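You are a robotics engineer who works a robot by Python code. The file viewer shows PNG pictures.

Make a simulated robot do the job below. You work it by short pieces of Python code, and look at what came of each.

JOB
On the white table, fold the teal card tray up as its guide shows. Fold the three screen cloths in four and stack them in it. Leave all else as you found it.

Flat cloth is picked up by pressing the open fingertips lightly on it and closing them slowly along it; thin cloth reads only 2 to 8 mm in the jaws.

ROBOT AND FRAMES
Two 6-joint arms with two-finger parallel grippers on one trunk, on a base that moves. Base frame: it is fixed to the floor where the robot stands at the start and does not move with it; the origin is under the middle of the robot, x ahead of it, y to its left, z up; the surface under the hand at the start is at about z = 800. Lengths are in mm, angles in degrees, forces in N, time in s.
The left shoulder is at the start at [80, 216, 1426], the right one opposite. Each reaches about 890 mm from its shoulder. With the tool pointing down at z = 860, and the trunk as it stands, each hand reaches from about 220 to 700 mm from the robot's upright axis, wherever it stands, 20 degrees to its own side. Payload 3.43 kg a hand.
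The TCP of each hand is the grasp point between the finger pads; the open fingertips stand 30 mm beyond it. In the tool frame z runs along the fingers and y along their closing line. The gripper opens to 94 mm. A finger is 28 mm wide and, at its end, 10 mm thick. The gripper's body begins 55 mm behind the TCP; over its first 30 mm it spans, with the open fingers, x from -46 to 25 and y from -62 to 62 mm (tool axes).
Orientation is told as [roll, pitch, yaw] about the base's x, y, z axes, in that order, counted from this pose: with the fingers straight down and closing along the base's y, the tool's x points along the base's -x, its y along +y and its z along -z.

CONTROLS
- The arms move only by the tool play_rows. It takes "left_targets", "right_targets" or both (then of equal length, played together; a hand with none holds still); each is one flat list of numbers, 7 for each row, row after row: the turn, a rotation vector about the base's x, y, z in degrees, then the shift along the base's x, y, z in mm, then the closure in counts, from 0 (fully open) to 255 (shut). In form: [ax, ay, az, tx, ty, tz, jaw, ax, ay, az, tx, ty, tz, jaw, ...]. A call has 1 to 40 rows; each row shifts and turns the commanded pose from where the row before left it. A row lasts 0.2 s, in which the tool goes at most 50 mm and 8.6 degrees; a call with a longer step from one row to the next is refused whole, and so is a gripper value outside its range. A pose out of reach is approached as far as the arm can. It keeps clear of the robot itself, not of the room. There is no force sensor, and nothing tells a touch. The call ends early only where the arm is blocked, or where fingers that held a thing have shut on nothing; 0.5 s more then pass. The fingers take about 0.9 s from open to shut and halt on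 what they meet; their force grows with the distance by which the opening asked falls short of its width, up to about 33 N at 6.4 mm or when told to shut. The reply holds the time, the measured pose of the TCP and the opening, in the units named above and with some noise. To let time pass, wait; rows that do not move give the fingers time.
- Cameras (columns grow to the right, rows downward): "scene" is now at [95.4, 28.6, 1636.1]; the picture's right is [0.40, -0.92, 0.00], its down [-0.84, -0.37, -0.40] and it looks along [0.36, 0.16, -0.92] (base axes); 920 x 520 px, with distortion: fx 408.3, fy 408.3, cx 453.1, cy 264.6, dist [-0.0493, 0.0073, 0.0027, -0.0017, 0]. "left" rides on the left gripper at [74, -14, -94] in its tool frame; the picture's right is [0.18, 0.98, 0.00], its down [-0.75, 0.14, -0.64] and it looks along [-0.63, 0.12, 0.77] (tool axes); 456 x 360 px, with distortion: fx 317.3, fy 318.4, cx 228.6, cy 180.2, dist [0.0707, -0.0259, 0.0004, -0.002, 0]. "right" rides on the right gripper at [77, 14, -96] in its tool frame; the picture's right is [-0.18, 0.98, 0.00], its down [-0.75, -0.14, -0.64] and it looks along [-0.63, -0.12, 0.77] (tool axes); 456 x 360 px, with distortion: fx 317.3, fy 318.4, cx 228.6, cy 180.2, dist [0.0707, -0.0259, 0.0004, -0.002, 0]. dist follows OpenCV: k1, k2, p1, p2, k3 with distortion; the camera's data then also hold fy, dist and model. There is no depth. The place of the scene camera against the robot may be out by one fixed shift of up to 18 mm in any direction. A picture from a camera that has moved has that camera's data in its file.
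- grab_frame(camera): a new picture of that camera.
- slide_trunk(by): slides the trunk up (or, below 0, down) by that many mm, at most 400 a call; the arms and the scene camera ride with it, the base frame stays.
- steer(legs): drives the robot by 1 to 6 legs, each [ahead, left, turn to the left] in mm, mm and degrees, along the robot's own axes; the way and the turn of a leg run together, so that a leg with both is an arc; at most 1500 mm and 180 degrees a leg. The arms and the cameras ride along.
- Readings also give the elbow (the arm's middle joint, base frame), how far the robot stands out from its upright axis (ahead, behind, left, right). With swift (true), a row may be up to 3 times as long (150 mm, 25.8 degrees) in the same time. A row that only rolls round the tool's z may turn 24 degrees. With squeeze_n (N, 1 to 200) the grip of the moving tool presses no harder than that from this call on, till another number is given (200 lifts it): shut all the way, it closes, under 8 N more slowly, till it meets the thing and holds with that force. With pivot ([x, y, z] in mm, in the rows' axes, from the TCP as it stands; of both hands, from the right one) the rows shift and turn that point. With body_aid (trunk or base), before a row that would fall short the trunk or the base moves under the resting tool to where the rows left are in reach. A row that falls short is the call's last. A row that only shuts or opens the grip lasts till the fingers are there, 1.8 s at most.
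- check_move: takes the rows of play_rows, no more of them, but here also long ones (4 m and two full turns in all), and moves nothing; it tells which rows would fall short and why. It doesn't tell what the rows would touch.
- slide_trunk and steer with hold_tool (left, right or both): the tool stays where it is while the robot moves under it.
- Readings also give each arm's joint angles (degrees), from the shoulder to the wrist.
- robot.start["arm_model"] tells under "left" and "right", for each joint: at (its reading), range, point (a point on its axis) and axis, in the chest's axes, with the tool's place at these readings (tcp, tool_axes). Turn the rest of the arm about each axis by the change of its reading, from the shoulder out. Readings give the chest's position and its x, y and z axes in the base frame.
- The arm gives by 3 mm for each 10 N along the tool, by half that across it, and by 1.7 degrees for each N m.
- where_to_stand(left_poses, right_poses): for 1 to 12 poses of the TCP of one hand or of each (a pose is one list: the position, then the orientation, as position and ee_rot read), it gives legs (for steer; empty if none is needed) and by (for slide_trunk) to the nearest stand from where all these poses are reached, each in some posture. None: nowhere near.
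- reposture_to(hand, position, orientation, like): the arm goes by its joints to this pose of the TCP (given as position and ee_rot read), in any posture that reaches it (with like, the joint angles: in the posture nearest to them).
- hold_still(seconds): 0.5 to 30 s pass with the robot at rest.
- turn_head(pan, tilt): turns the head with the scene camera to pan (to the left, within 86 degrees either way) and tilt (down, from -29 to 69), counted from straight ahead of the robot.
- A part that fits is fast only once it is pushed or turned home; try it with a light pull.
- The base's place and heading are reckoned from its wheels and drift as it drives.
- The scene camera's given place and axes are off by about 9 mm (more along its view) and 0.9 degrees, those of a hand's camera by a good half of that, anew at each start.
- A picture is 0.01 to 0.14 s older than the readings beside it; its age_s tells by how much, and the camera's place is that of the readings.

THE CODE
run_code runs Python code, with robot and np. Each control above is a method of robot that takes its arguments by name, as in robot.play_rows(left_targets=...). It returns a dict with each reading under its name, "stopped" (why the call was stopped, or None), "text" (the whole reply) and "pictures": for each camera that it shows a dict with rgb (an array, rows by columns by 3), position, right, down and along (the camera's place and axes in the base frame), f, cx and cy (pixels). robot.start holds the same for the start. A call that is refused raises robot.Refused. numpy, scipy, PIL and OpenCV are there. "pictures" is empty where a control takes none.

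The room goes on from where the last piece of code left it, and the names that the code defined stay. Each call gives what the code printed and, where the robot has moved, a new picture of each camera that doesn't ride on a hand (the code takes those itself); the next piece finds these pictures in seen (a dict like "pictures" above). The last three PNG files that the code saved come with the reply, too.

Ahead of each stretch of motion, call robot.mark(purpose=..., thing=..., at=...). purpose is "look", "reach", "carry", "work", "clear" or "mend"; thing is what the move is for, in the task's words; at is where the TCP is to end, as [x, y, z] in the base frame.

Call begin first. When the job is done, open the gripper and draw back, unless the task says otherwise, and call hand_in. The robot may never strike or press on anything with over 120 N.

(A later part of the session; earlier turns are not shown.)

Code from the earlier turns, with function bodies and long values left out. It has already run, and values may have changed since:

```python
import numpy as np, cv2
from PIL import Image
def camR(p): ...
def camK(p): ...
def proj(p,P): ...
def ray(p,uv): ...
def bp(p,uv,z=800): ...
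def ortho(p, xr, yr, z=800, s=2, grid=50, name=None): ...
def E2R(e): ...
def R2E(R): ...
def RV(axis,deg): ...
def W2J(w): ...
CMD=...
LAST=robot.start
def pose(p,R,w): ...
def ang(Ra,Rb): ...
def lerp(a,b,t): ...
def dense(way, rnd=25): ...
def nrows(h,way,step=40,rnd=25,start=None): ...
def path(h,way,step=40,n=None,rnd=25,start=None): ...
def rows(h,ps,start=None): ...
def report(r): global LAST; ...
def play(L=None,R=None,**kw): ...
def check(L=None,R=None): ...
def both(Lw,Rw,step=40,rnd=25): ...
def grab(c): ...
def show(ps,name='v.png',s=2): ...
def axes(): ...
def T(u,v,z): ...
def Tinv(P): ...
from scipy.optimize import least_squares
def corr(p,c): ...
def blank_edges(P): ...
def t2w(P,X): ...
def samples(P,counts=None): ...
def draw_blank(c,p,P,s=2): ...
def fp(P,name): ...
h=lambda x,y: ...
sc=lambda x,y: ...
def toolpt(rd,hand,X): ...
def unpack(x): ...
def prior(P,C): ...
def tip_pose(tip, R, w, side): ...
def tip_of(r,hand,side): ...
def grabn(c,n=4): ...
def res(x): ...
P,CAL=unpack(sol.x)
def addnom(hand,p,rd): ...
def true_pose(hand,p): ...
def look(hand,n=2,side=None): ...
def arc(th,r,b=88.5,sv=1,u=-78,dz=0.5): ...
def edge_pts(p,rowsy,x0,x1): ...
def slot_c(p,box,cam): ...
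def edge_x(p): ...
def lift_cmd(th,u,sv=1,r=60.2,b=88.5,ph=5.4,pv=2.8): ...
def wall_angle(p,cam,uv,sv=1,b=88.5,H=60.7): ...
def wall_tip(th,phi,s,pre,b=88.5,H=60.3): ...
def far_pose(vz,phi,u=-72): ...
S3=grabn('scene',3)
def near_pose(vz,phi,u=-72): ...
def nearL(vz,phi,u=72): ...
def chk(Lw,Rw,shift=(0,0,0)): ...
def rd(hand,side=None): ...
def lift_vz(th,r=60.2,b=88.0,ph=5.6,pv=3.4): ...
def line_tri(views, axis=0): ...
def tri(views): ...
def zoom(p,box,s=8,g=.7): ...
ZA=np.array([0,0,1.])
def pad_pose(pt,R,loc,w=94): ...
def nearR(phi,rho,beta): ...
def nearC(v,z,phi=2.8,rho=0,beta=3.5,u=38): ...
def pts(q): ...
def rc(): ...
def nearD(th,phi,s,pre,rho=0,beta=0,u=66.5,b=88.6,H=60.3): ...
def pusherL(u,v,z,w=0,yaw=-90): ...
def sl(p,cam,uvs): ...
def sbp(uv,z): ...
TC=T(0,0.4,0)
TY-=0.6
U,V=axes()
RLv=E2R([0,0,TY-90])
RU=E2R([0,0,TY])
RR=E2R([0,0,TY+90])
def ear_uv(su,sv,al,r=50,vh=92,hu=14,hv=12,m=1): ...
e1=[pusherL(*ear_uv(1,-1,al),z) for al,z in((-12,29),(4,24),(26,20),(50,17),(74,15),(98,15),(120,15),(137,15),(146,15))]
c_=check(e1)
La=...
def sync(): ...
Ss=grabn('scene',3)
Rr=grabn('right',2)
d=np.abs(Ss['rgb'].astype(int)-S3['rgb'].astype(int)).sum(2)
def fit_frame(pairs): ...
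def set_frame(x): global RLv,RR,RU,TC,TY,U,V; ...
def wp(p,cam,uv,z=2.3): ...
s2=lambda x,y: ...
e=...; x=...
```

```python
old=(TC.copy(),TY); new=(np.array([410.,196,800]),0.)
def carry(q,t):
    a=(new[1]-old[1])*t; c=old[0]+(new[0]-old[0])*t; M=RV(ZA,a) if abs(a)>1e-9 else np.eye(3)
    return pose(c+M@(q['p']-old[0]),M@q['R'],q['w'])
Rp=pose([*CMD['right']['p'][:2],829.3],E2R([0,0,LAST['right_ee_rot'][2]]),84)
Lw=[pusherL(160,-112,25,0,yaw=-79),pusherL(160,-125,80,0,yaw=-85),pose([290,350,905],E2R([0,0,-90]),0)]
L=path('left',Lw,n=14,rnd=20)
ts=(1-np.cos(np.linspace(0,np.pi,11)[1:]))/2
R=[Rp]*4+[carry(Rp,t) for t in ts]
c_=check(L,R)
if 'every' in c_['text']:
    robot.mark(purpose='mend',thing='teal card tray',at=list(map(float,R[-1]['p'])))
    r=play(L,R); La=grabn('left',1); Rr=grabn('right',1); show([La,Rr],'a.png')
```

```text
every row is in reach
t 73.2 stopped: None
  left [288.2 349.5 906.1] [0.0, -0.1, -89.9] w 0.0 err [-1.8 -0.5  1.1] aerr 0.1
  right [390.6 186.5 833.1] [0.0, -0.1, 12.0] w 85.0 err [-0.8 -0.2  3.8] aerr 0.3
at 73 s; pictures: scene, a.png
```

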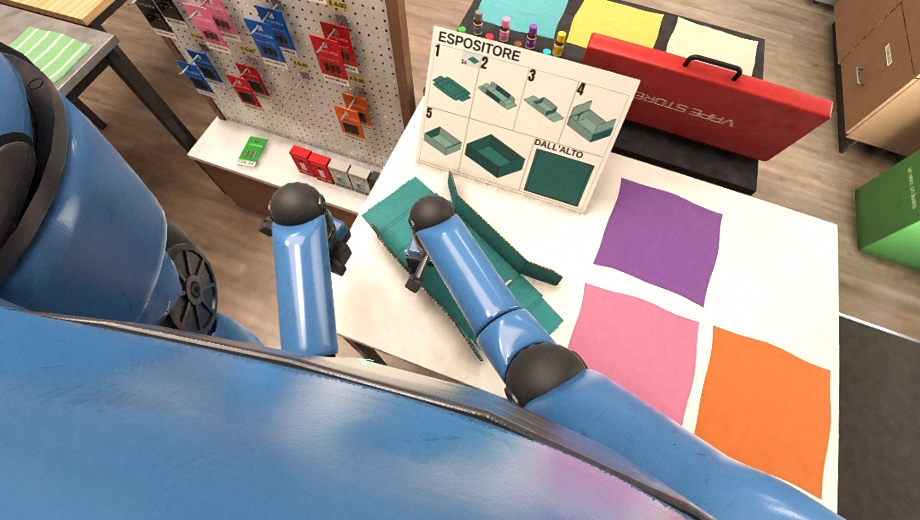

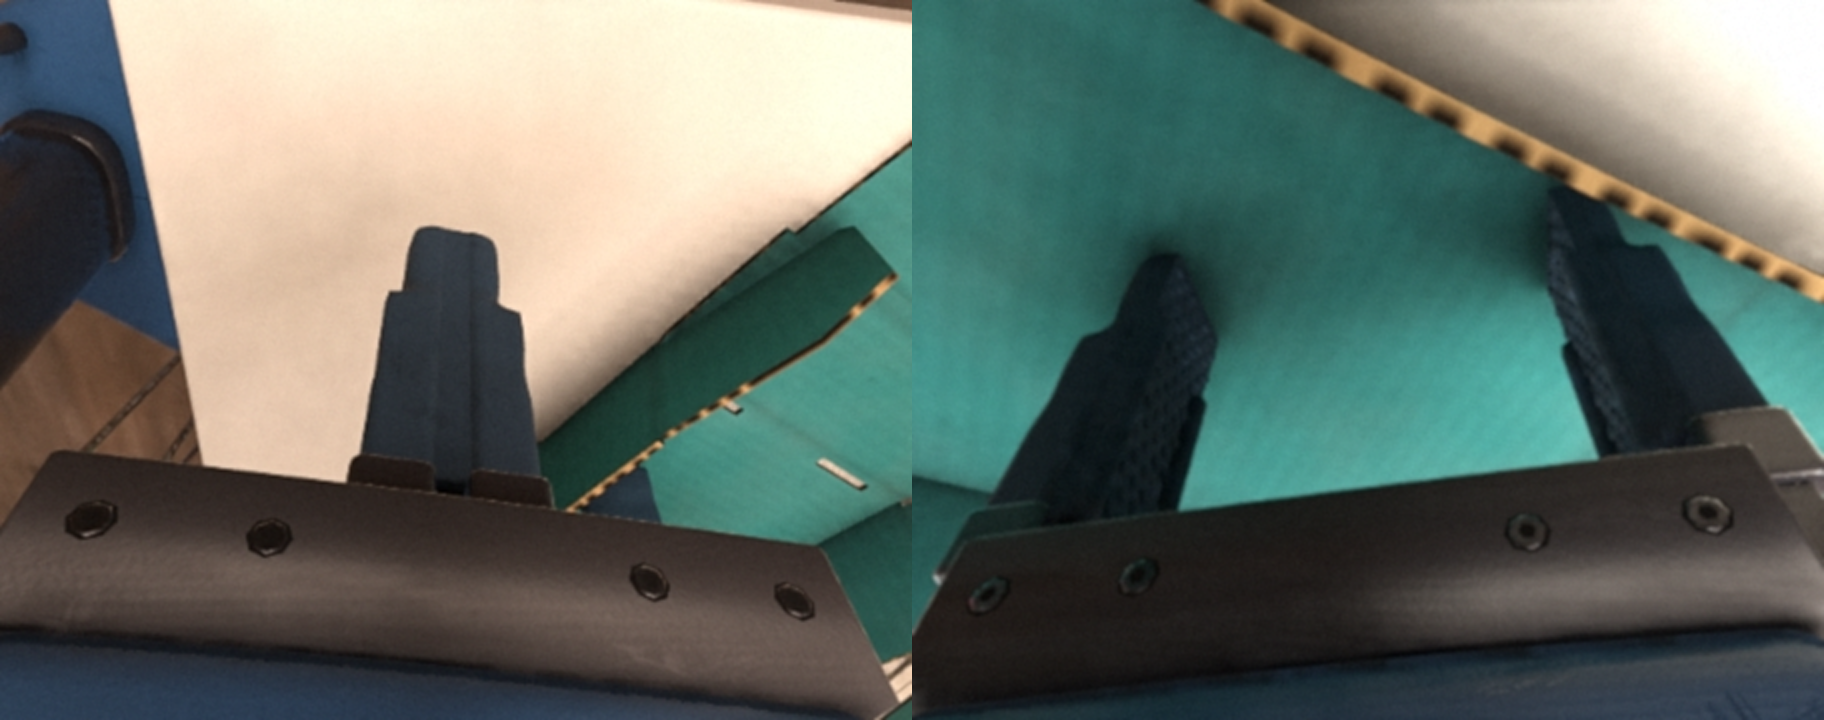

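```python
Ss=grabn('scene',3)
Image.fromarray(Ss['rgb']).crop((330,150,610,400)).resize((1400,1250),Image.LANCZOS).save('c.png')
```

```text
at 73 s; pictures: c.png
```

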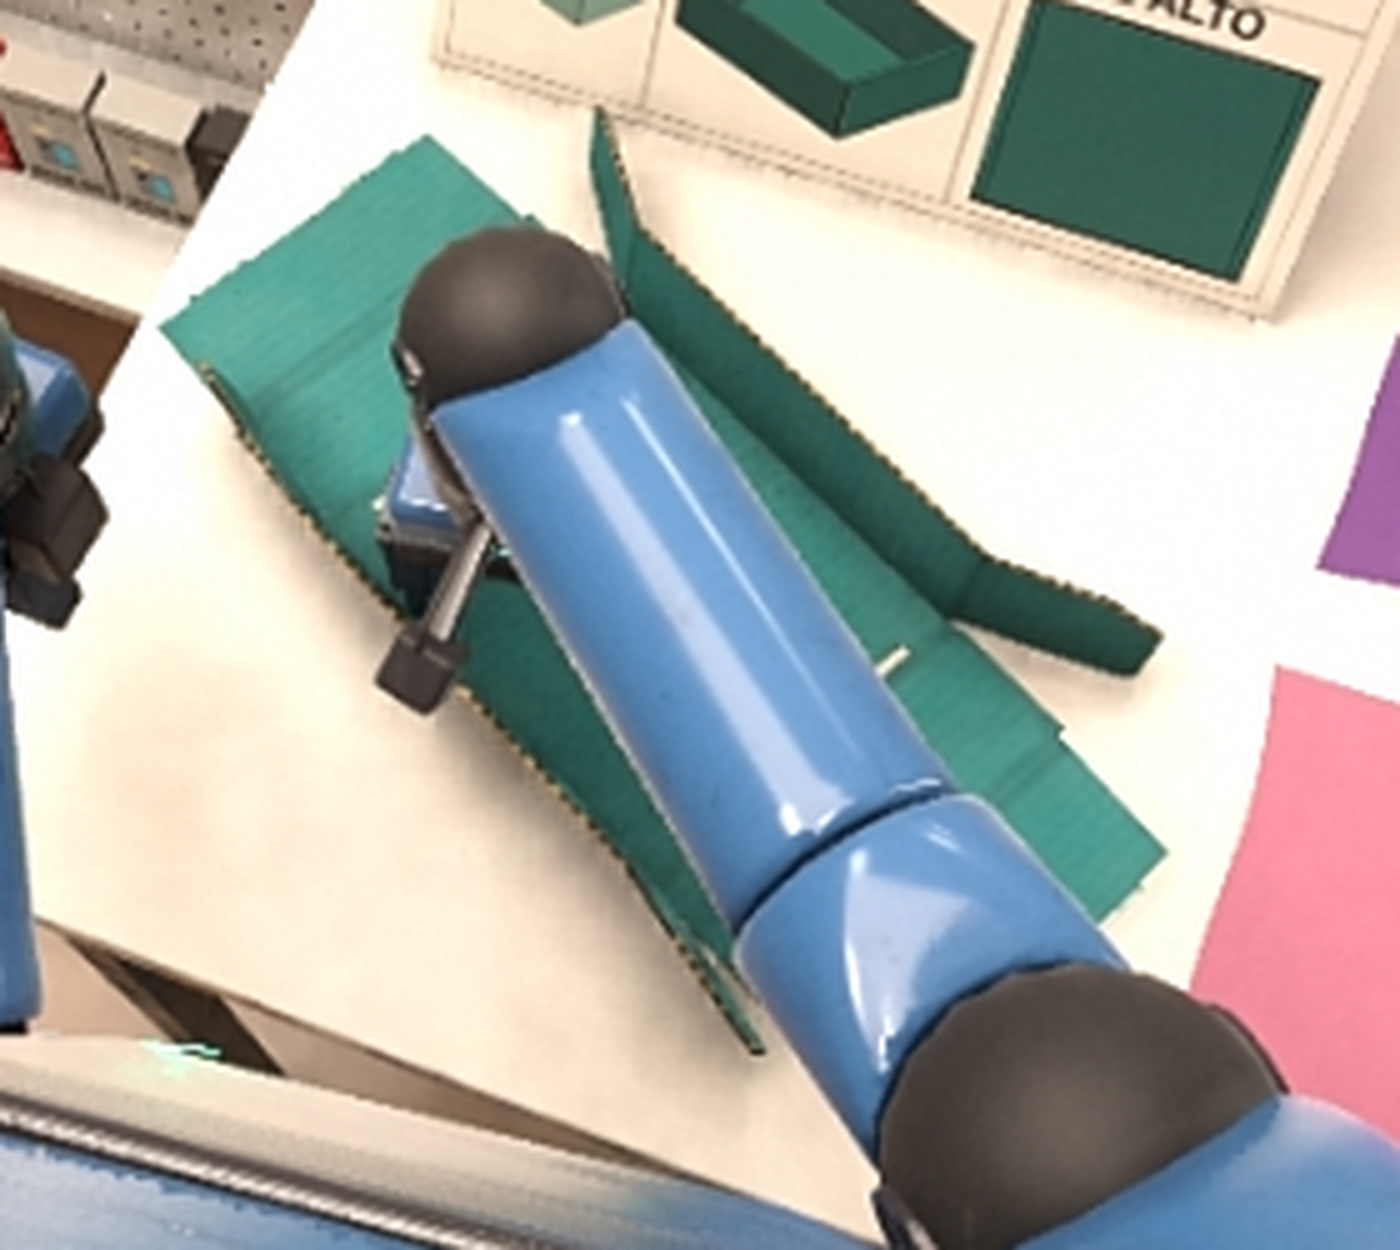

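```python
x,e=fit_frame([(wp(Ss,'scene',sc(428,133)),(238.5,80.6)),(wp(Ss,'scene',sc(159,328)),(238.5,-80.6)),(wp(Ss,'scene',sc(1168,852)),(-238.5,80.6)),(wp(Ss,'scene',sc(906,652)),(-101.5,63.5)),
 (wp(La,'left',h(819,460)),(101.5,28.2)),(wp(La,'left',h(864,487)),(101.5,63.5)),(wp(La,'left',h(741,412)),(101.5,-28.2))])
print(x,e); set_frame(x)
print('L',np.round(Tinv(LAST['left_position']),1),'R',np.round(Tinv(LAST['right_position']),1))
print('near wall',wall_angle(Ss,'scene',[sc(625,863),sc(520,750),sc(330,545)],sv=-1),'far',wall_angle(Ss,'scene',[sc(985,556),sc(800,378),sc(642,232)]))
print(wall_angle(La,'left',[h(655,448),h(575,508)],sv=-1))
print('NL tip',np.round(Tinv(wp(La,'left',h(853,228),4)),1),np.round(Tinv(wp(La,'left',h(895,277),42)),1))
q=corr(Ss,CAL['scene'])
for nm,uv,z in(('FL tip top',(598,108),42),('FR tip top',(1162,636),42),('NR tip',(760,1052),42)): print(nm,sbp(uv,z))
print('table left edge',[np.round(wp(Ss,'scene',sc(*uv),0)) for uv in((0,580),(138,322),(312,0))])
print('table front edge',[np.round(wp(Ss,'scene',sc(*uv),0)) for uv in((40,918),(700,1178))])
```

```text
[424.09107457 152.37018827 -23.52425334] [-0.8 -0.9 -0.3 -0.8 -0.6  0.5  1.2  0.8  0.3  0.2  0.8 -0.3 -0.6  0.4]
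L [ 126.5 -203.3  106.1] R [ 17.9 -44.3  33.1]
near wall [[(77.8, -102.0), (-99.3, -79.7)], [(77.6, -41.0), (-99.1, -9.2)], [(77.4, 76.7), (-98.8, 126.9)]] far [[(84.8, -105.2), (-36.7, -87.5)], [(84.2, 4.2), (-36.0, 35.6)], [(85.4, 102.1), (-37.4, 146.4)]]
[[(78.7, 100.9), (-168.5, 54.0)], [(78.7, 59.8), (-168.4, -6.9)]]
NL tip [184.5 -71.    4. ] [184.1 -78.6  42. ]
FL tip top [174.8 132.8  42. ]
FR tip top [-175.6  132.3   42. ]
NR tip [-187.1 -108.7   42. ]
table left edge [array([307., 406., 800.]), array([445., 415., 800.]), array([643., 429., 800.])]
table front edge [array([185., 313., 800.]), array([203.,  26., 800.])]
at 73 s; pictures: none, as the robot has not moved
```

```python
def pusher(hand,u,v,z,lean=0,sv=-1,w=0):
    R=RV(U,sv*lean)@(RLv if hand=='left' else RR)
    return pad_pose(T(u,v,z),R,(0,0,30),w)
q_=pusher('left',160,-100,6,12,-1); print(np.round(Tinv(q_['p']),1))
Rw=[pose(CMD['right']['p']+[3,-4,16],CMD['right']['R'],84),pose(T(-50,0,44),RU,84),pose(T(-50,0,34),RU,84)]
Lw=[pusher('left',163,-135,40,8),pusher('left',164,-104,8,12)]
L,R=both(Lw,Rw,step=30,rnd=15)
R+=[pose(T(-50,0,29),RU,84),pose(T(-50,0,26),RU,84)]
e1=[pusher('left',*ear_uv(1,-1,al,r=57,vh=90.5,hv=10),z,ln) for al,z,ln in((12,6.5,12),(20,6.5,12),(30,6.5,12),(42,7,11))]
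print([np.round(Tinv(x['p']),0).tolist() for x in e1])
L=L+[L[-1]]*2+e1
c_=check(L,R)
if 'every' in c_['text']:
    robot.mark(purpose='work',thing='teal card tray',at=list(map(float,e1[-1]['p'])))
    r=play(L,R); rd('left');rd('right'); La=grabn('left',1); Rr=grabn('right',1); show([La,Rr],'a.png')
```

```text
[ 160.  -106.2   35.3]
[[165.0, -98.0, 36.0], [165.0, -92.0, 36.0], [164.0, -83.0, 36.0], [160.0, -71.0, 36.0]]
every row is in reach
t 76.6 stopped: None
  left [420.9 327.6 836.8] [11.0, 0.2, -113.5] w 0.0 err [-1.8 -0.2  0.4] aerr 0.2
  right [403.7 106.8 833. ] [0.0, -0.2, -23.7] w 85.0 err [-0.4  0.3  7. ] aerr 0.3
left read tcp [159.4 -72.9  36.8] err [-0.9 -1.6  0.4]
right read tcp [-49.9  -0.5  33. ] err [ 0.1 -0.5  7. ]
at 77 s; pictures: scene, a.png
```

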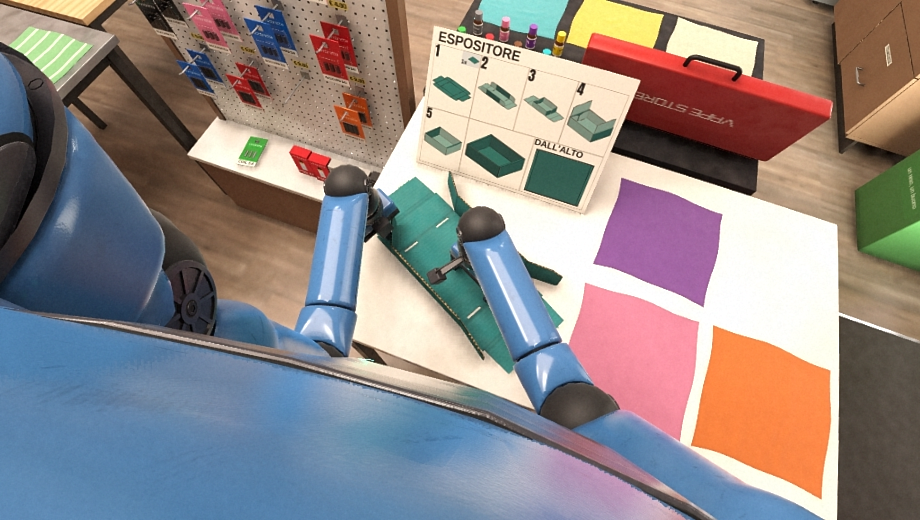

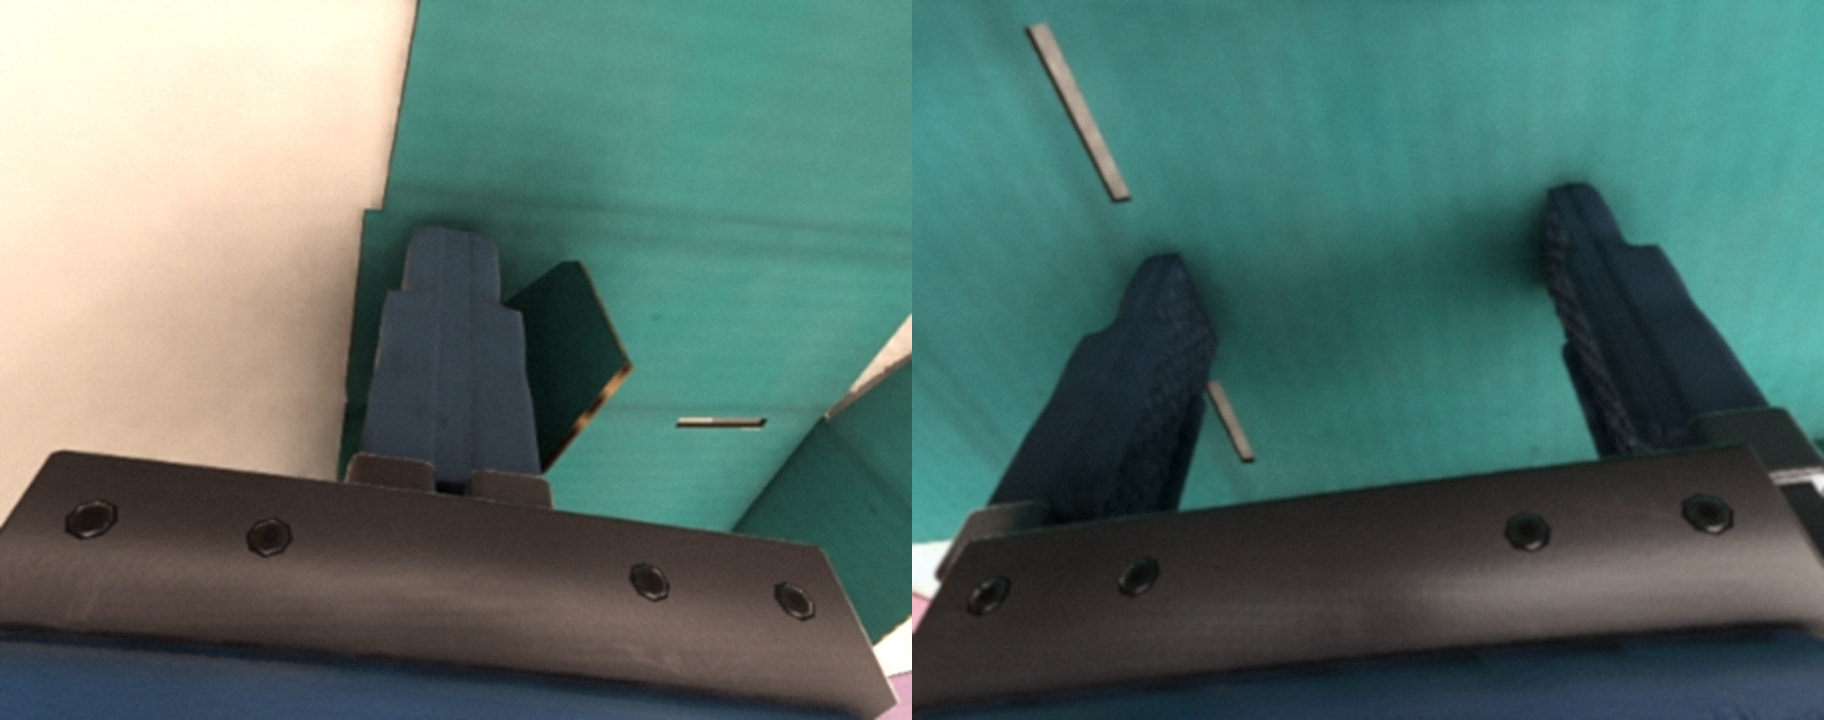

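```python
e1=[pusher('left',*ear_uv(1,-1,al,r=rr,vh=91,hv=10.5),z,ln) for al,z,ln,rr in((55,7.5,9,56),(71,8,6,55),(88,9,3,54),(105,9,0,53),(121,9,0,52),(135,9,0,52),(144,9,0,52))]
c_=check(e1)
if 'every' in c_['text']:
    robot.mark(purpose='work',thing='teal card tray',at=list(map(float,e1[-1]['p'])))
    r=play(e1); rd('left');rd('right'); La=grabn('left',1); Rr=grabn('right',1); show([La,Rr],'a.png')
```

```text
every row is in reach
t 78.4 stopped: None
  left [409.8 239.3 839.8] [-0.1, 0.1, -113.5] w 0.0 err [-1.7  0.4  0.8] aerr 0.1
  right [403.7 106.9 833. ] [0.0, -0.2, -23.7] w 85.0 err [-0.4  0.4  7. ] aerr 0.3
left read tcp [ 74.  -47.8  39.8] err [-0.3 -1.7  0.8]
right read tcp [-49.8  -0.5  33. ] err [ 0.2 -0.5  7. ]
at 78 s; pictures: scene, a.png
```

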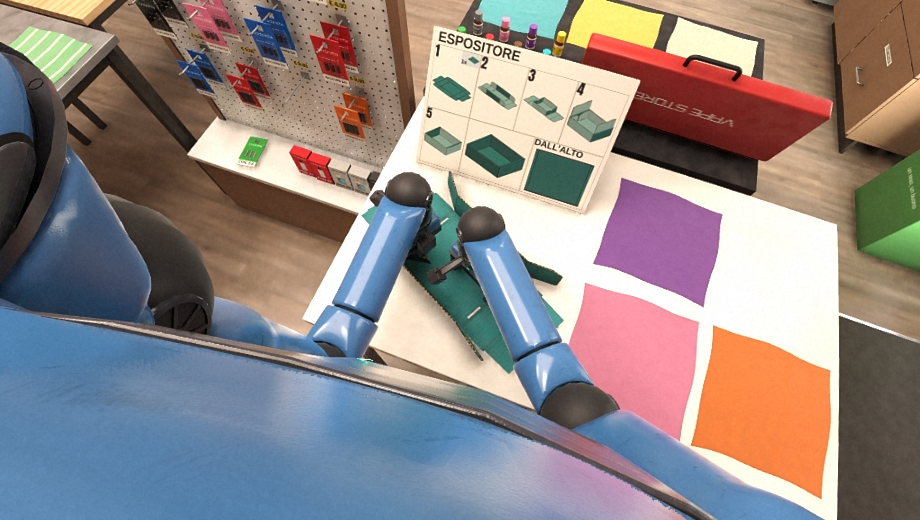

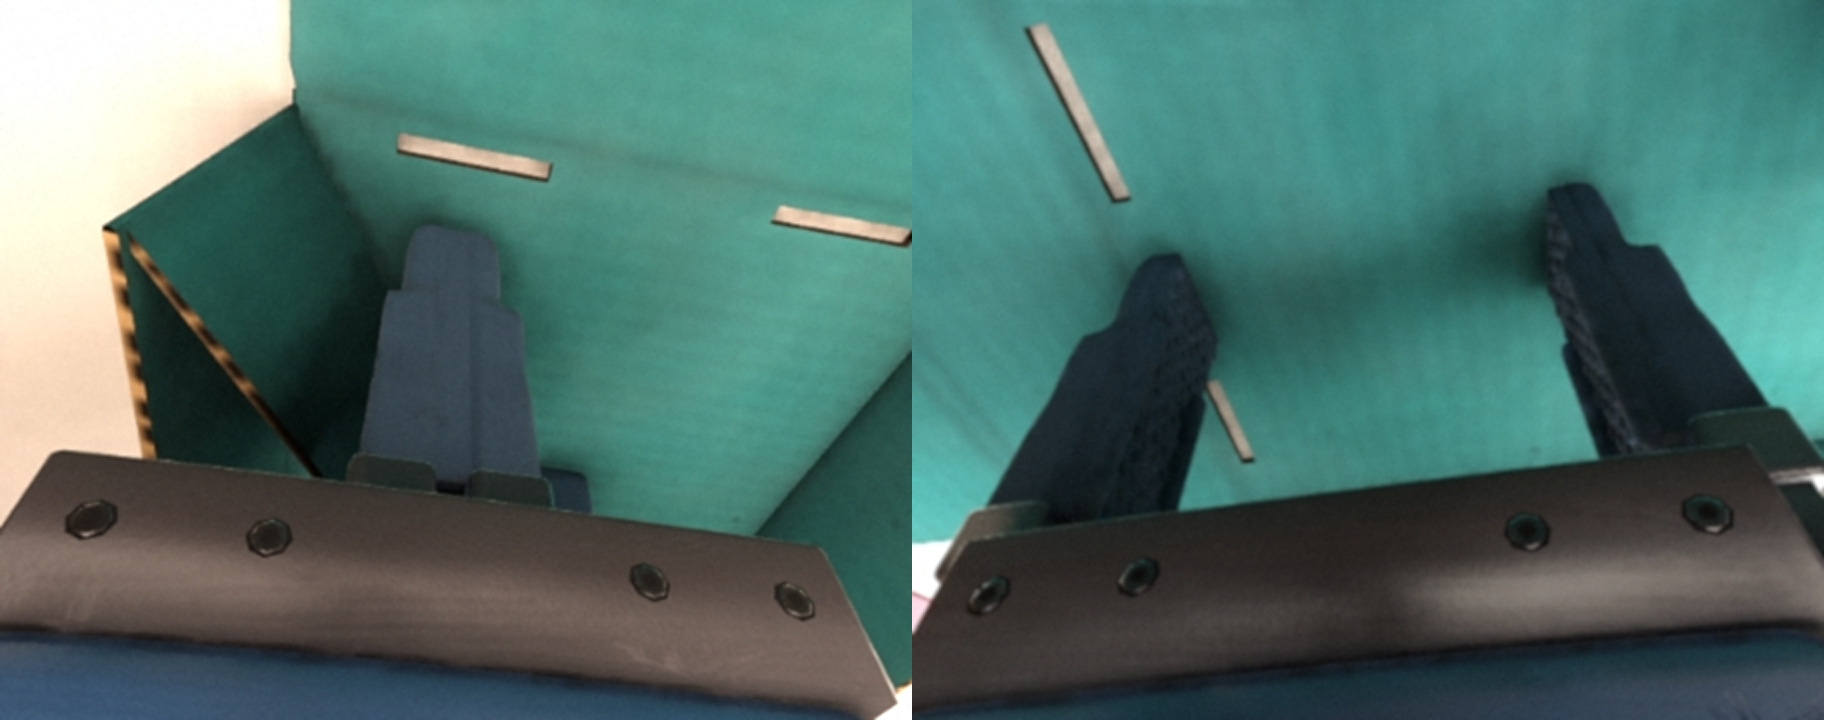

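```python
back=[pusher('left',*ear_uv(1,-1,al,r=rr,vh=91,hv=10.5),z,0) for al,z,rr in((130,10,53),(108,14,55))]
tr=path('left',[pusher('left',136,-22,40,0),pusher('left',146,40,78,0),pusher('left',136,133,80,3,1),pusher('left',136,134,8,4,1)],step=40,rnd=25,start=back[-1])
e1=[pusher('left',*ear_uv(1,1,al,r=rr,vh=90,hv=10),z,ln,1) for al,z,ln,rr in((-28,6.5,7,52),(-17,6.5,10,55),(-6,6.5,12,57),(3,6.5,12,57),(12,6.5,12,57),(22,6.5,12,57))]
c_=check(back+tr+e1)
if 'every' in c_['text']:
    robot.mark(purpose='reach',thing='teal card tray',at=list(map(float,tr[-1]['p'])))
    r=play(back+tr); Lb=grabn('left',1)
    robot.mark(purpose='work',thing='teal card tray',at=list(map(float,e1[-1]['p'])))
    r=play(e1); rd('left');rd('right'); La=grabn('left',1); show([Lb,La],'a.png')
```

```text
every row is in reach
t 80.8 stopped: None
  left [601.8 222.8 839.2] [-4.2, -0.1, -113.5] w 0.0 err [-1.4  0.1  1.3] aerr 0.2
  right [403.7 106.9 833. ] [0.0, -0.2, -23.7] w 85.0 err [-0.4  0.4  7. ] aerr 0.3
t 82.4 stopped: None
  left [569.8 267.9 837.2] [-12.1, 0.0, -113.5] w 0.0 err [-1.9  0.2  1.4] aerr 0.1
  right [403.7 106.9 833. ] [0.0, -0.2, -23.7] w 85.0 err [-0.4  0.4  7. ] aerr 0.3
left read tcp [164.1  87.5  37.2] err [-0.6 -1.8  1.4]
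right read tcp [-49.8  -0.5  33. ] err [ 0.2 -0.5  7. ]
at 82 s; pictures: scene, a.png
```

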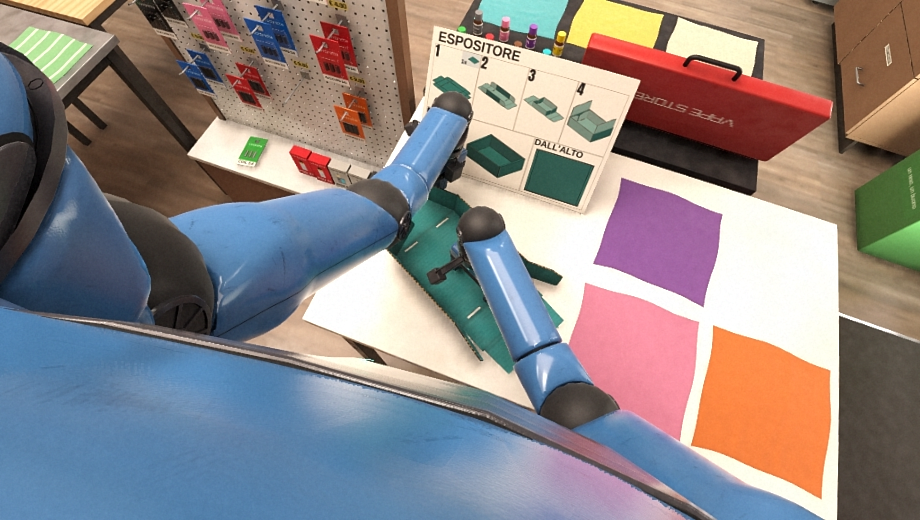

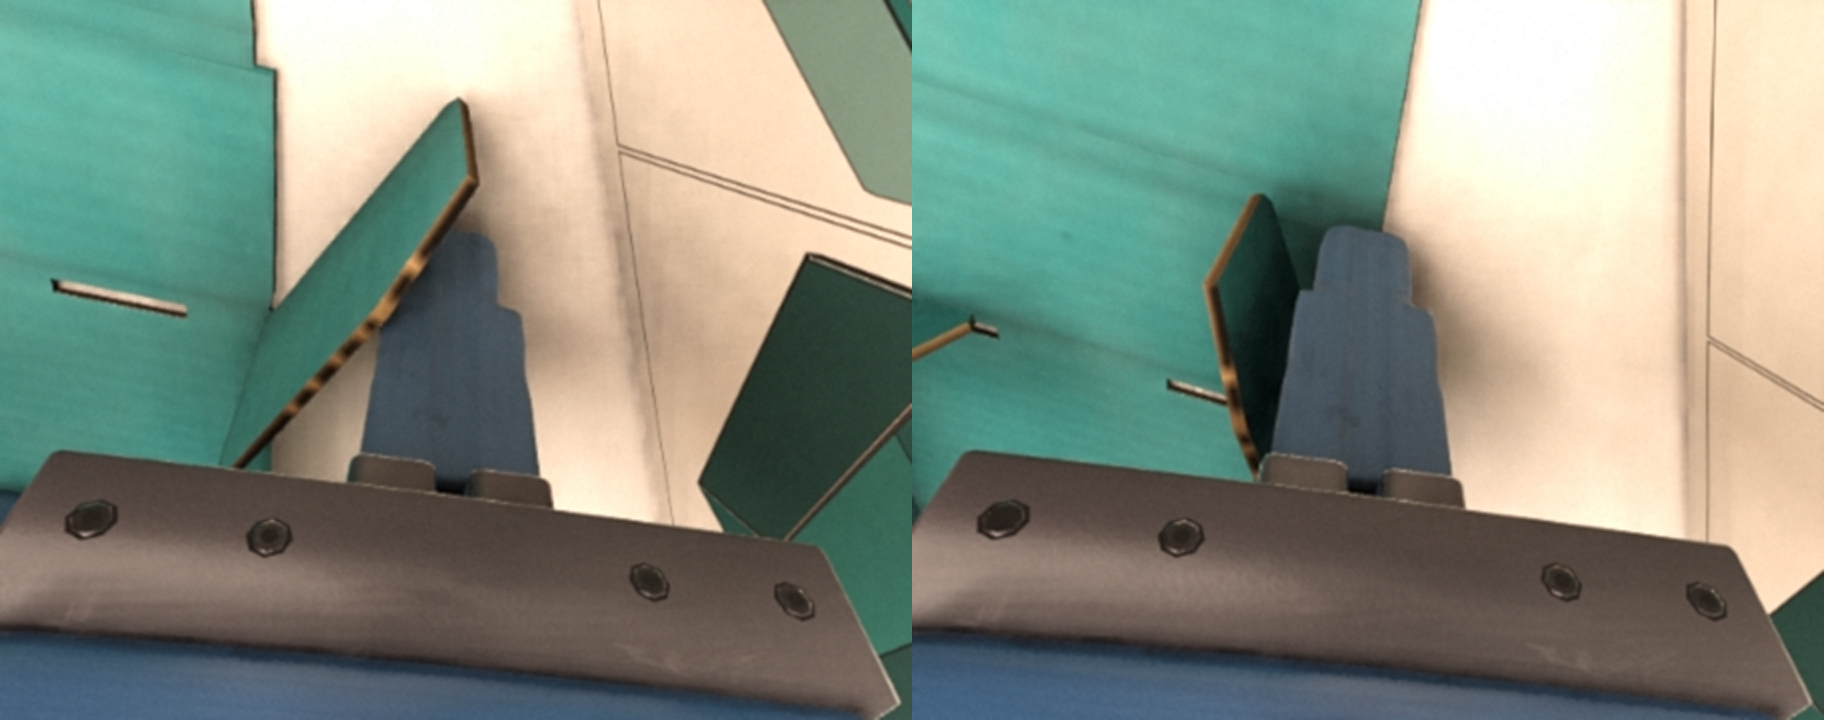

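```python
print('NL tip top',np.round(Tinv(wp(La,'left',h(60,320),56)),1))
e1=[pusher('left',*ear_uv(1,1,al,r=rr,vh=90.5,hv=10.5),z,ln,1) for al,z,ln,rr in((36,6.5,12,57),(53,7,10,56),(71,8,7,55),(88,9,3,54),(105,9,0,53),(121,9,0,52),(135,9,0,52),(144,9,0,52))]
c_=check(e1)
if 'every' in c_['text']:
    robot.mark(purpose='work',thing='teal card tray',at=list(map(float,e1[-1]['p'])))
    r=play(e1); rd('left');rd('right'); La=grabn('left',1); show([La],'a.png')
```

```text
NL tip top [158.2  15.   56. ]
every row is in reach
t 84.5 stopped: None
  left [493.6 202.5 839.6] [-0.1, 0.0, -113.5] w 0.0 err [-2.   0.2  0.6] aerr 0.1
  right [403.7 106.9 833. ] [0.0, -0.2, -23.7] w 85.3 err [-0.4  0.4  7. ] aerr 0.3
left read tcp [73.7 43.7 39.6] err [-0.6 -1.9  0.6]
right read tcp [-49.8  -0.5  33. ] err [ 0.2 -0.5  7. ]
at 85 s; pictures: scene, a.png
```

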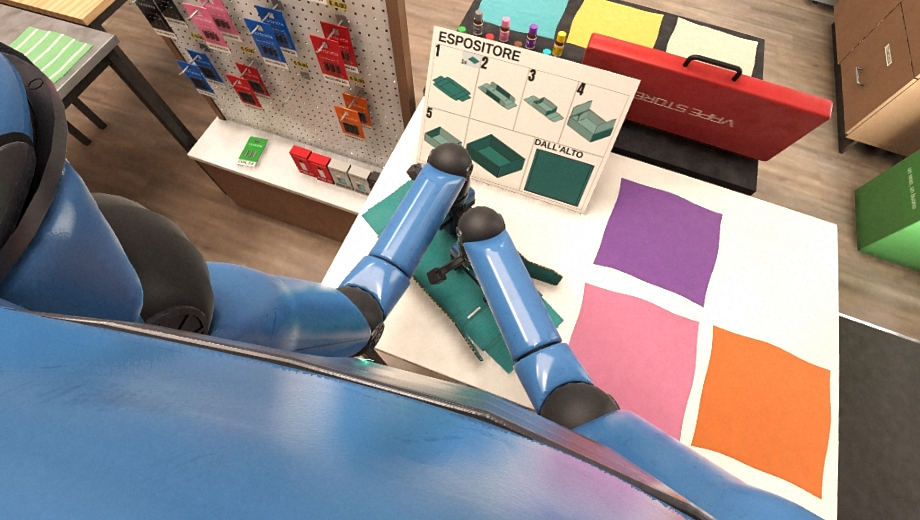

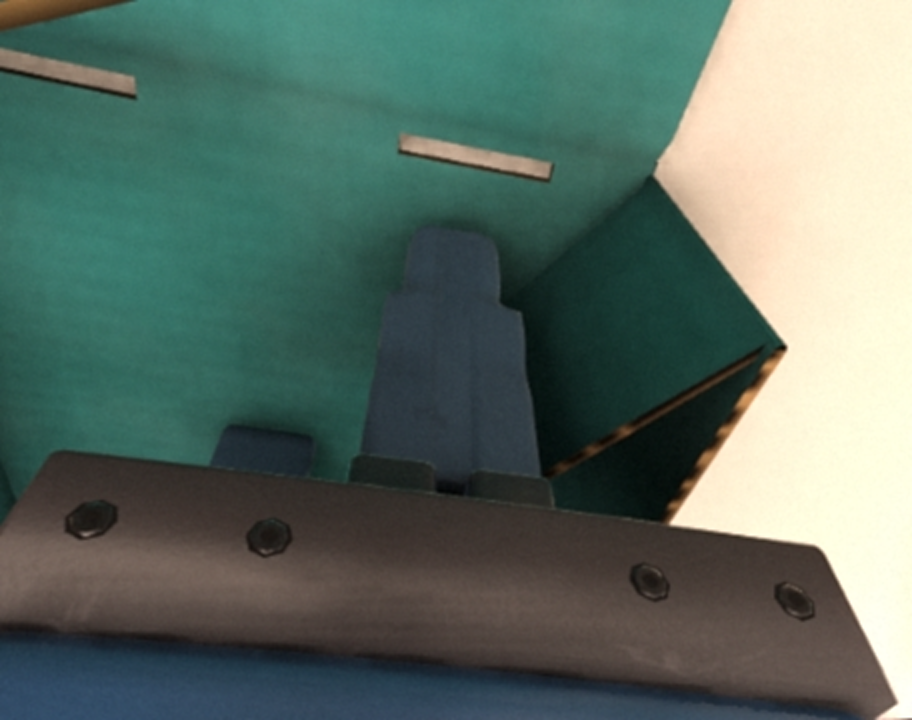

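```python
back=[pusher('left',*ear_uv(1,1,al,r=rr,vh=90.5,hv=10.5),z,0) for al,z,rr in((130,12,53),(106,20,54),(84,38,54))]
Lw=[pusher('left',124,36,82,0),pose(T(62,4,114),E2R([0,0,TY-25]),60),pose(T(48,0,75),RU,80),pose(T(48,0,36),RU,80)]
Rw=[pose(T(-52,0,60),RU,80),pose(T(-80,-25,112),E2R([0,0,TY+25]),50),pusher('right',-158,-128,80,4),pusher('right',-162,-126,40,8),pusher('right',-162,-118,8,12)]
L=back+path('left',Lw,step=38,start=back[-1])
L+=[pose(T(48,0,29),RU,80),pose(T(48,0,26),RU,80)]
R=path('right',Rw,step=36)
R=[CMD['right']]*max(0,len(L)-len(R))+R
print(len(L),len(R))
e1=[pusher('right',*ear_uv(-1,-1,al,r=57,vh=90.5,hv=10),z,ln) for al,z,ln in((-9,6.5,12),(0,6.5,12),(9,6.5,12),(20,6.5,12))]
e2=[pusher('right',*ear_uv(-1,-1,al,r=rr,vh=91,hv=10.5),z,ln) for al,z,ln,rr in((35,6.5,12,57),(53,7.5,9,56),(71,8,6,55),(88,9,3,54),(105,9,0,53),(121,9,0,52),(135,9,0,52),(144,9,0,52))]
c_=check(L,R+e1+e2)
```

```text
21 21
right hand would fall short: row 18, 19, 20, 21 (row 18: the arm would meet the robot's body; short by 8.0 mm and 4.0 degrees; another posture of the arm reaches the last pose; with body_aid the robot looks for a place from which the rows are in reach)
at 85 s; pictures: scene
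```

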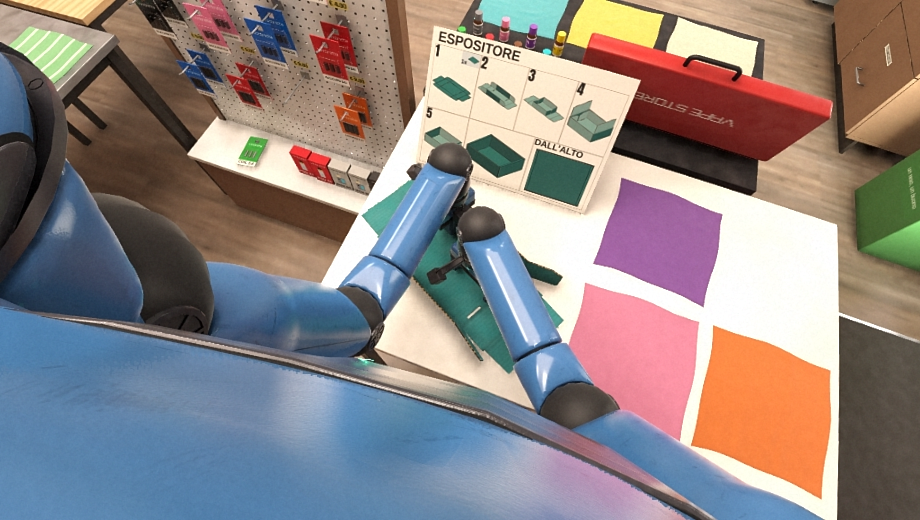

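```python
Lhold=pose(T(48,0,33),RU,80)
for shift in((0,0,80),(-40,0,0),(-60,0,0),(-80,0,0),(-60,40,0)):
    t=chk([pusher('left',124,36,82,0),pose(T(48,0,114),RU,80),Lhold],[pose(T(-60,0,112),RU,80),pose(T(-80,-25,112),E2R([0,0,TY+25]),50),pusher('right',-158,-128,80,4),pusher('right',-162,-118,8,12)]+e1+e2,shift)
    print(shift,t[:150])
```

```text
(0, 0, 80) right hand would fall short: row 3, 4, 5, 6, 7, 8 (row 3: the arm would meet the robot's body; short by 16.0 mm and 8.0 degrees; another posture of th
(-40, 0, 0) every row is in reach
(-60, 0, 0) every row is in reach
(-80, 0, 0) every row is in reach
(-60, 40, 0) every row is in reach
at 85 s; pictures: scene
```

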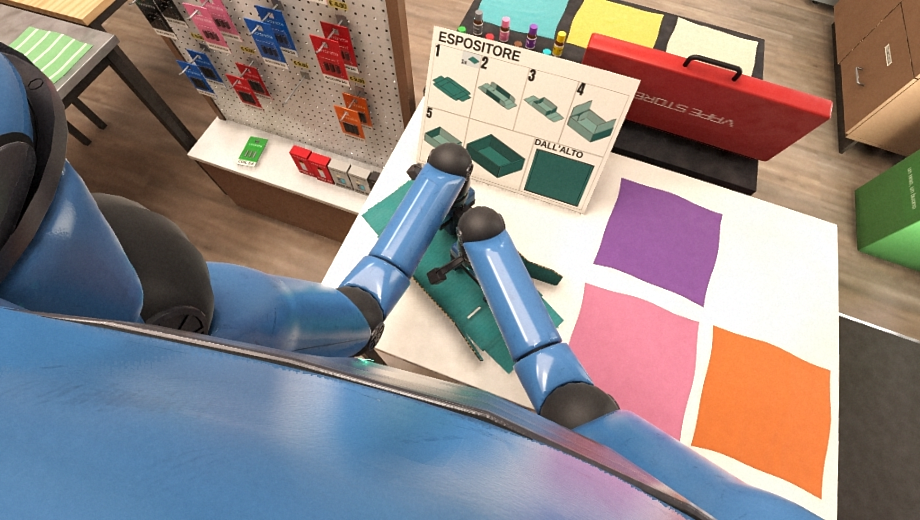

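```python
CMD['left']['p']=CMD['left']['p']+[-1.6,0,0.4]
L=back+path('left',[pusher('left',124,36,82,0),pose(T(95,48,114),E2R([0,0,TY-45]),40)],step=38,start=back[-1])
R=[CMD['right']]*2+path('right',[pose(T(-52,0,70),RU,84),pose(T(-66,10,112),E2R([0,0,TY+20]),60)],n=len(L)-2)
c_=check(L,R)
def steer(legs):
    before={hd:(np.array(LAST[hd+'_position']),E2R(LAST[hd+'_ee_rot'])) for hd in CMD}
    r=robot.steer(legs=legs)
    for hd in CMD:
        dR=E2R(r[hd+'_ee_rot'])@before[hd][1].T
        CMD[hd]=pose(CMD[hd]['p']+np.array(r[hd+'_position'])-before[hd][0],dR@CMD[hd]['R'],CMD[hd]['w'])
    report(r); print(r['robot x, y, heading']); return r
if 'every' in c_['text']:
    robot.mark(purpose='clear',thing='teal card tray',at=list(map(float,L[-1]['p'])))
    r=play(L,R); Lb=grabn('left',1)
    robot.mark(purpose='reach',thing='teal card tray',at=list(map(float,T(-162,-118,38))))
    r=steer([[-55,0,0]]); La=grabn('left',1);Rr=grabn('right',1); Ss=grabn('scene',2); show([La,Rr],'a.png')
    Image.fromarray(Ss['rgb']).crop((330,130,610,380)).resize((1400,1250),Image.LANCZOS).save('c.png')
```

```text
every row is in reach
t 88.5 stopped: None
  left [505.7 221.5 914.6] [-0.1, -0.1, -68.6] w 40.0 err [-0.3  1.2  0.6] aerr 0.2
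  right [404.6  88.4 914. ] [-0.2, -0.1, -3.4] w 59.0 err [-2.3  0.5  2. ] aerr 0.3
t 90.0 stopped: None
  left [445.6 221.9 916.3] [0.1, -0.1, -68.5] w 40.0 err [-0.3  1.2  0.6] aerr 0.2
  right [344.7  89.  915.5] [-0.2, -0.3, -3.3] w 59.0 err [-2.3  0.5  2. ] aerr 0.3
[-55.4, 1.5, 0.3]
at 90 s; pictures: scene, a.png, c.png
```

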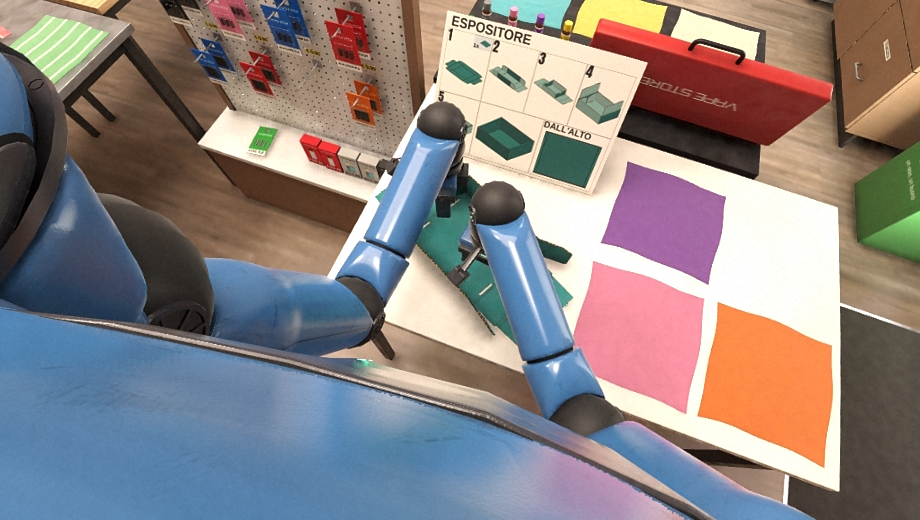

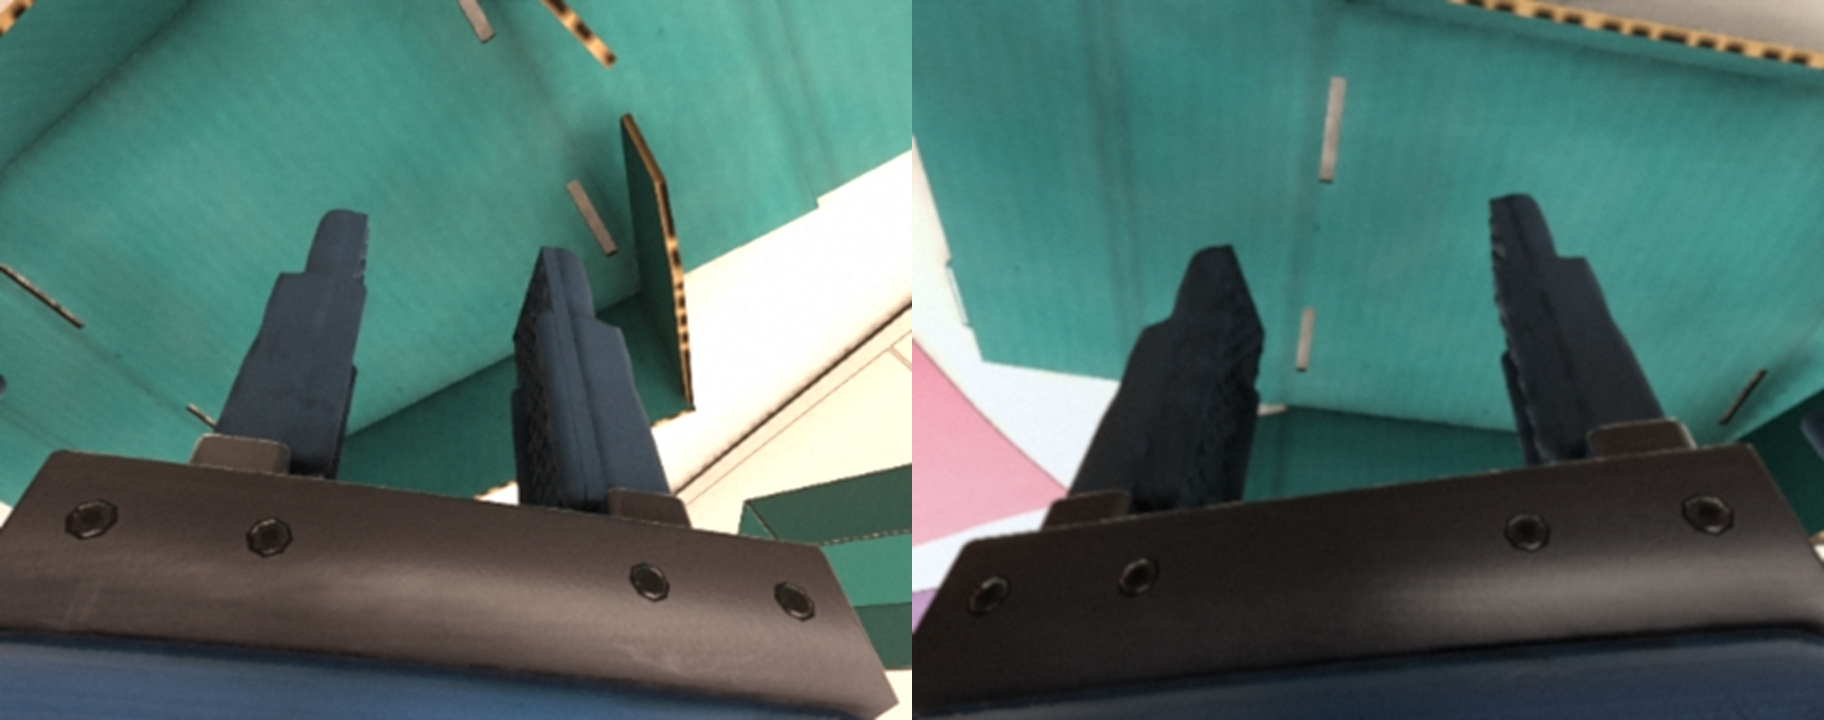

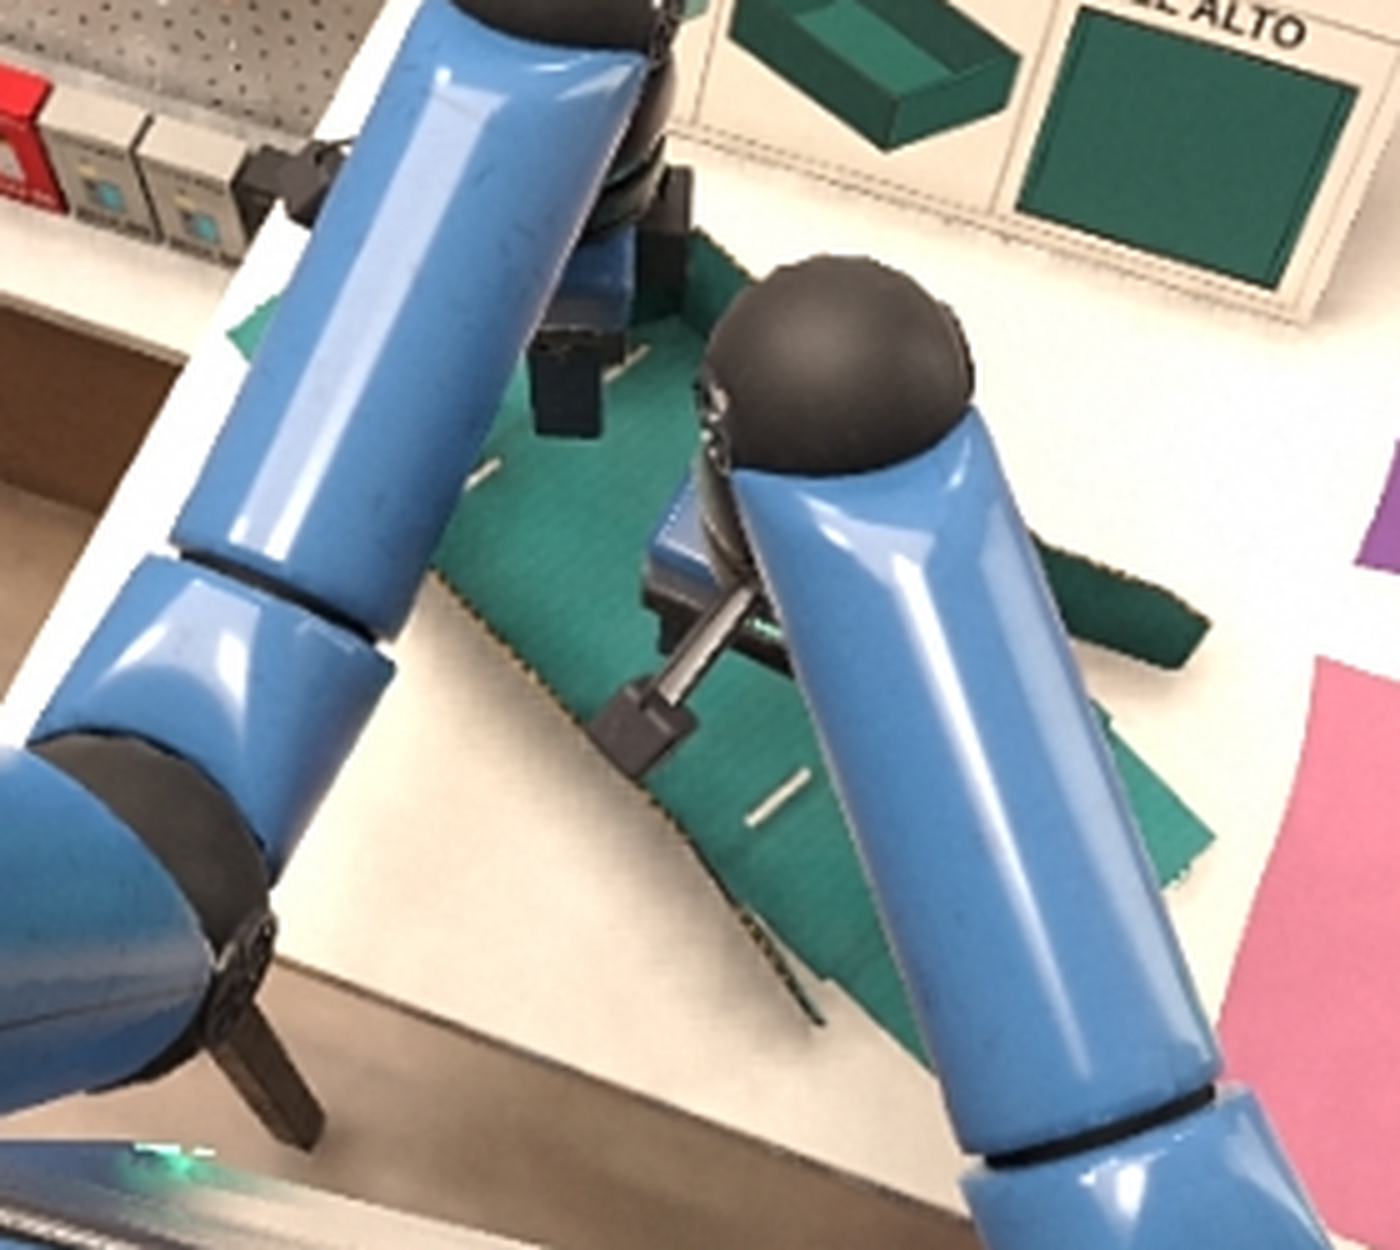

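```python
x,e=fit_frame([(wp(La,'left',h(574,183)),(101.5,28.2)),(wp(La,'left',h(611,253)),(101.5,63.5)),(wp(La,'left',h(488,40)),(101.5,-28.2)),(wp(La,'left',h(82,326)),(-101.5,-28.2)),
 (wp(Rr,'right',h(426,78)),(-101.5,-63.5)),(wp(Rr,'right',h(414,182)),(-101.5,-28.2)),(wp(Rr,'right',h(395,309)),(-101.5,28.2)),(wp(Rr,'right',h(389,371)),(-101.5,63.5)),(wp(Rr,'right',h(69,361)),(-238.5,80.6))])
print(x,e); set_frame(x)
print('FL tip bot',np.round(Tinv(wp(La,'left',h(625,116),9)),1),'top',np.round(Tinv(wp(La,'left',h(662,180),48)),1),'NL',np.round(Tinv(wp(La,'left',h(611,62),56)),1))
Lw=[pose(T(52,-2,104),E2R([0,0,TY-12]),72),pose(T(48,0,75),RU,80),pose(T(48,0,36),RU,80)]
Rw=[pusher('right',-150,-122,82,3),pusher('right',-162,-128,45,8),pusher('right',-162,-119,8,12)]
Rw[0]['R']=RV(ZA,-15)@Rw[0]['R']
L,R=both(Lw,Rw,step=40)
L+=[pose(T(48,0,29),RU,80),pose(T(48,0,26),RU,80)]
e1=[pusher('right',*ear_uv(-1,-1,al,r=57,vh=90.5,hv=10),z,ln) for al,z,ln in((-13,6.5,12),(-7,6.5,12),(1,6.5,12),(10,6.5,12),(21,6.5,12))]
c_=check(L,R+e1)
if 'every' in c_['text']:
    robot.mark(purpose='work',thing='teal card tray',at=list(map(float,e1[-1]['p'])))
    r=play(L,R+e1); rd('left');rd('right'); La=grabn('left',1);Rr=grabn('right',1); show([La,Rr],'a.png')
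```

```text
[423.51662832 150.90221046 -23.72265327] [-0.9 -0.2  0.7  0.3  0.1  0.7 -0.1  0.5  0.4 -0.3  0.1 -0.7  0.   0.3
  0.1 -0.8 -0.4  0.3]
FL tip bot [126.8  14.4   9. ] top [127.7  19.8  48. ] NL [128.5 -19.7  56. ]
every row is in reach
t 94.6 stopped: None
  left [445.9 196.4 832.7] [0.0, -0.2, -23.7] w 78.8 err [3.1 1.6 6.7] aerr 0.2
  right [274.7  36.6 836.8] [-12.3, 0.3, 66.5] w 0.0 err [0.4 0.  1. ] aerr 0.5
left read tcp [50.7  2.2 32.7] err [2.7 2.2 6.7]
right read tcp [-164.5  -90.3   36.8] err [0.2 0.4 1. ]
at 95 s; pictures: scene, a.png
```

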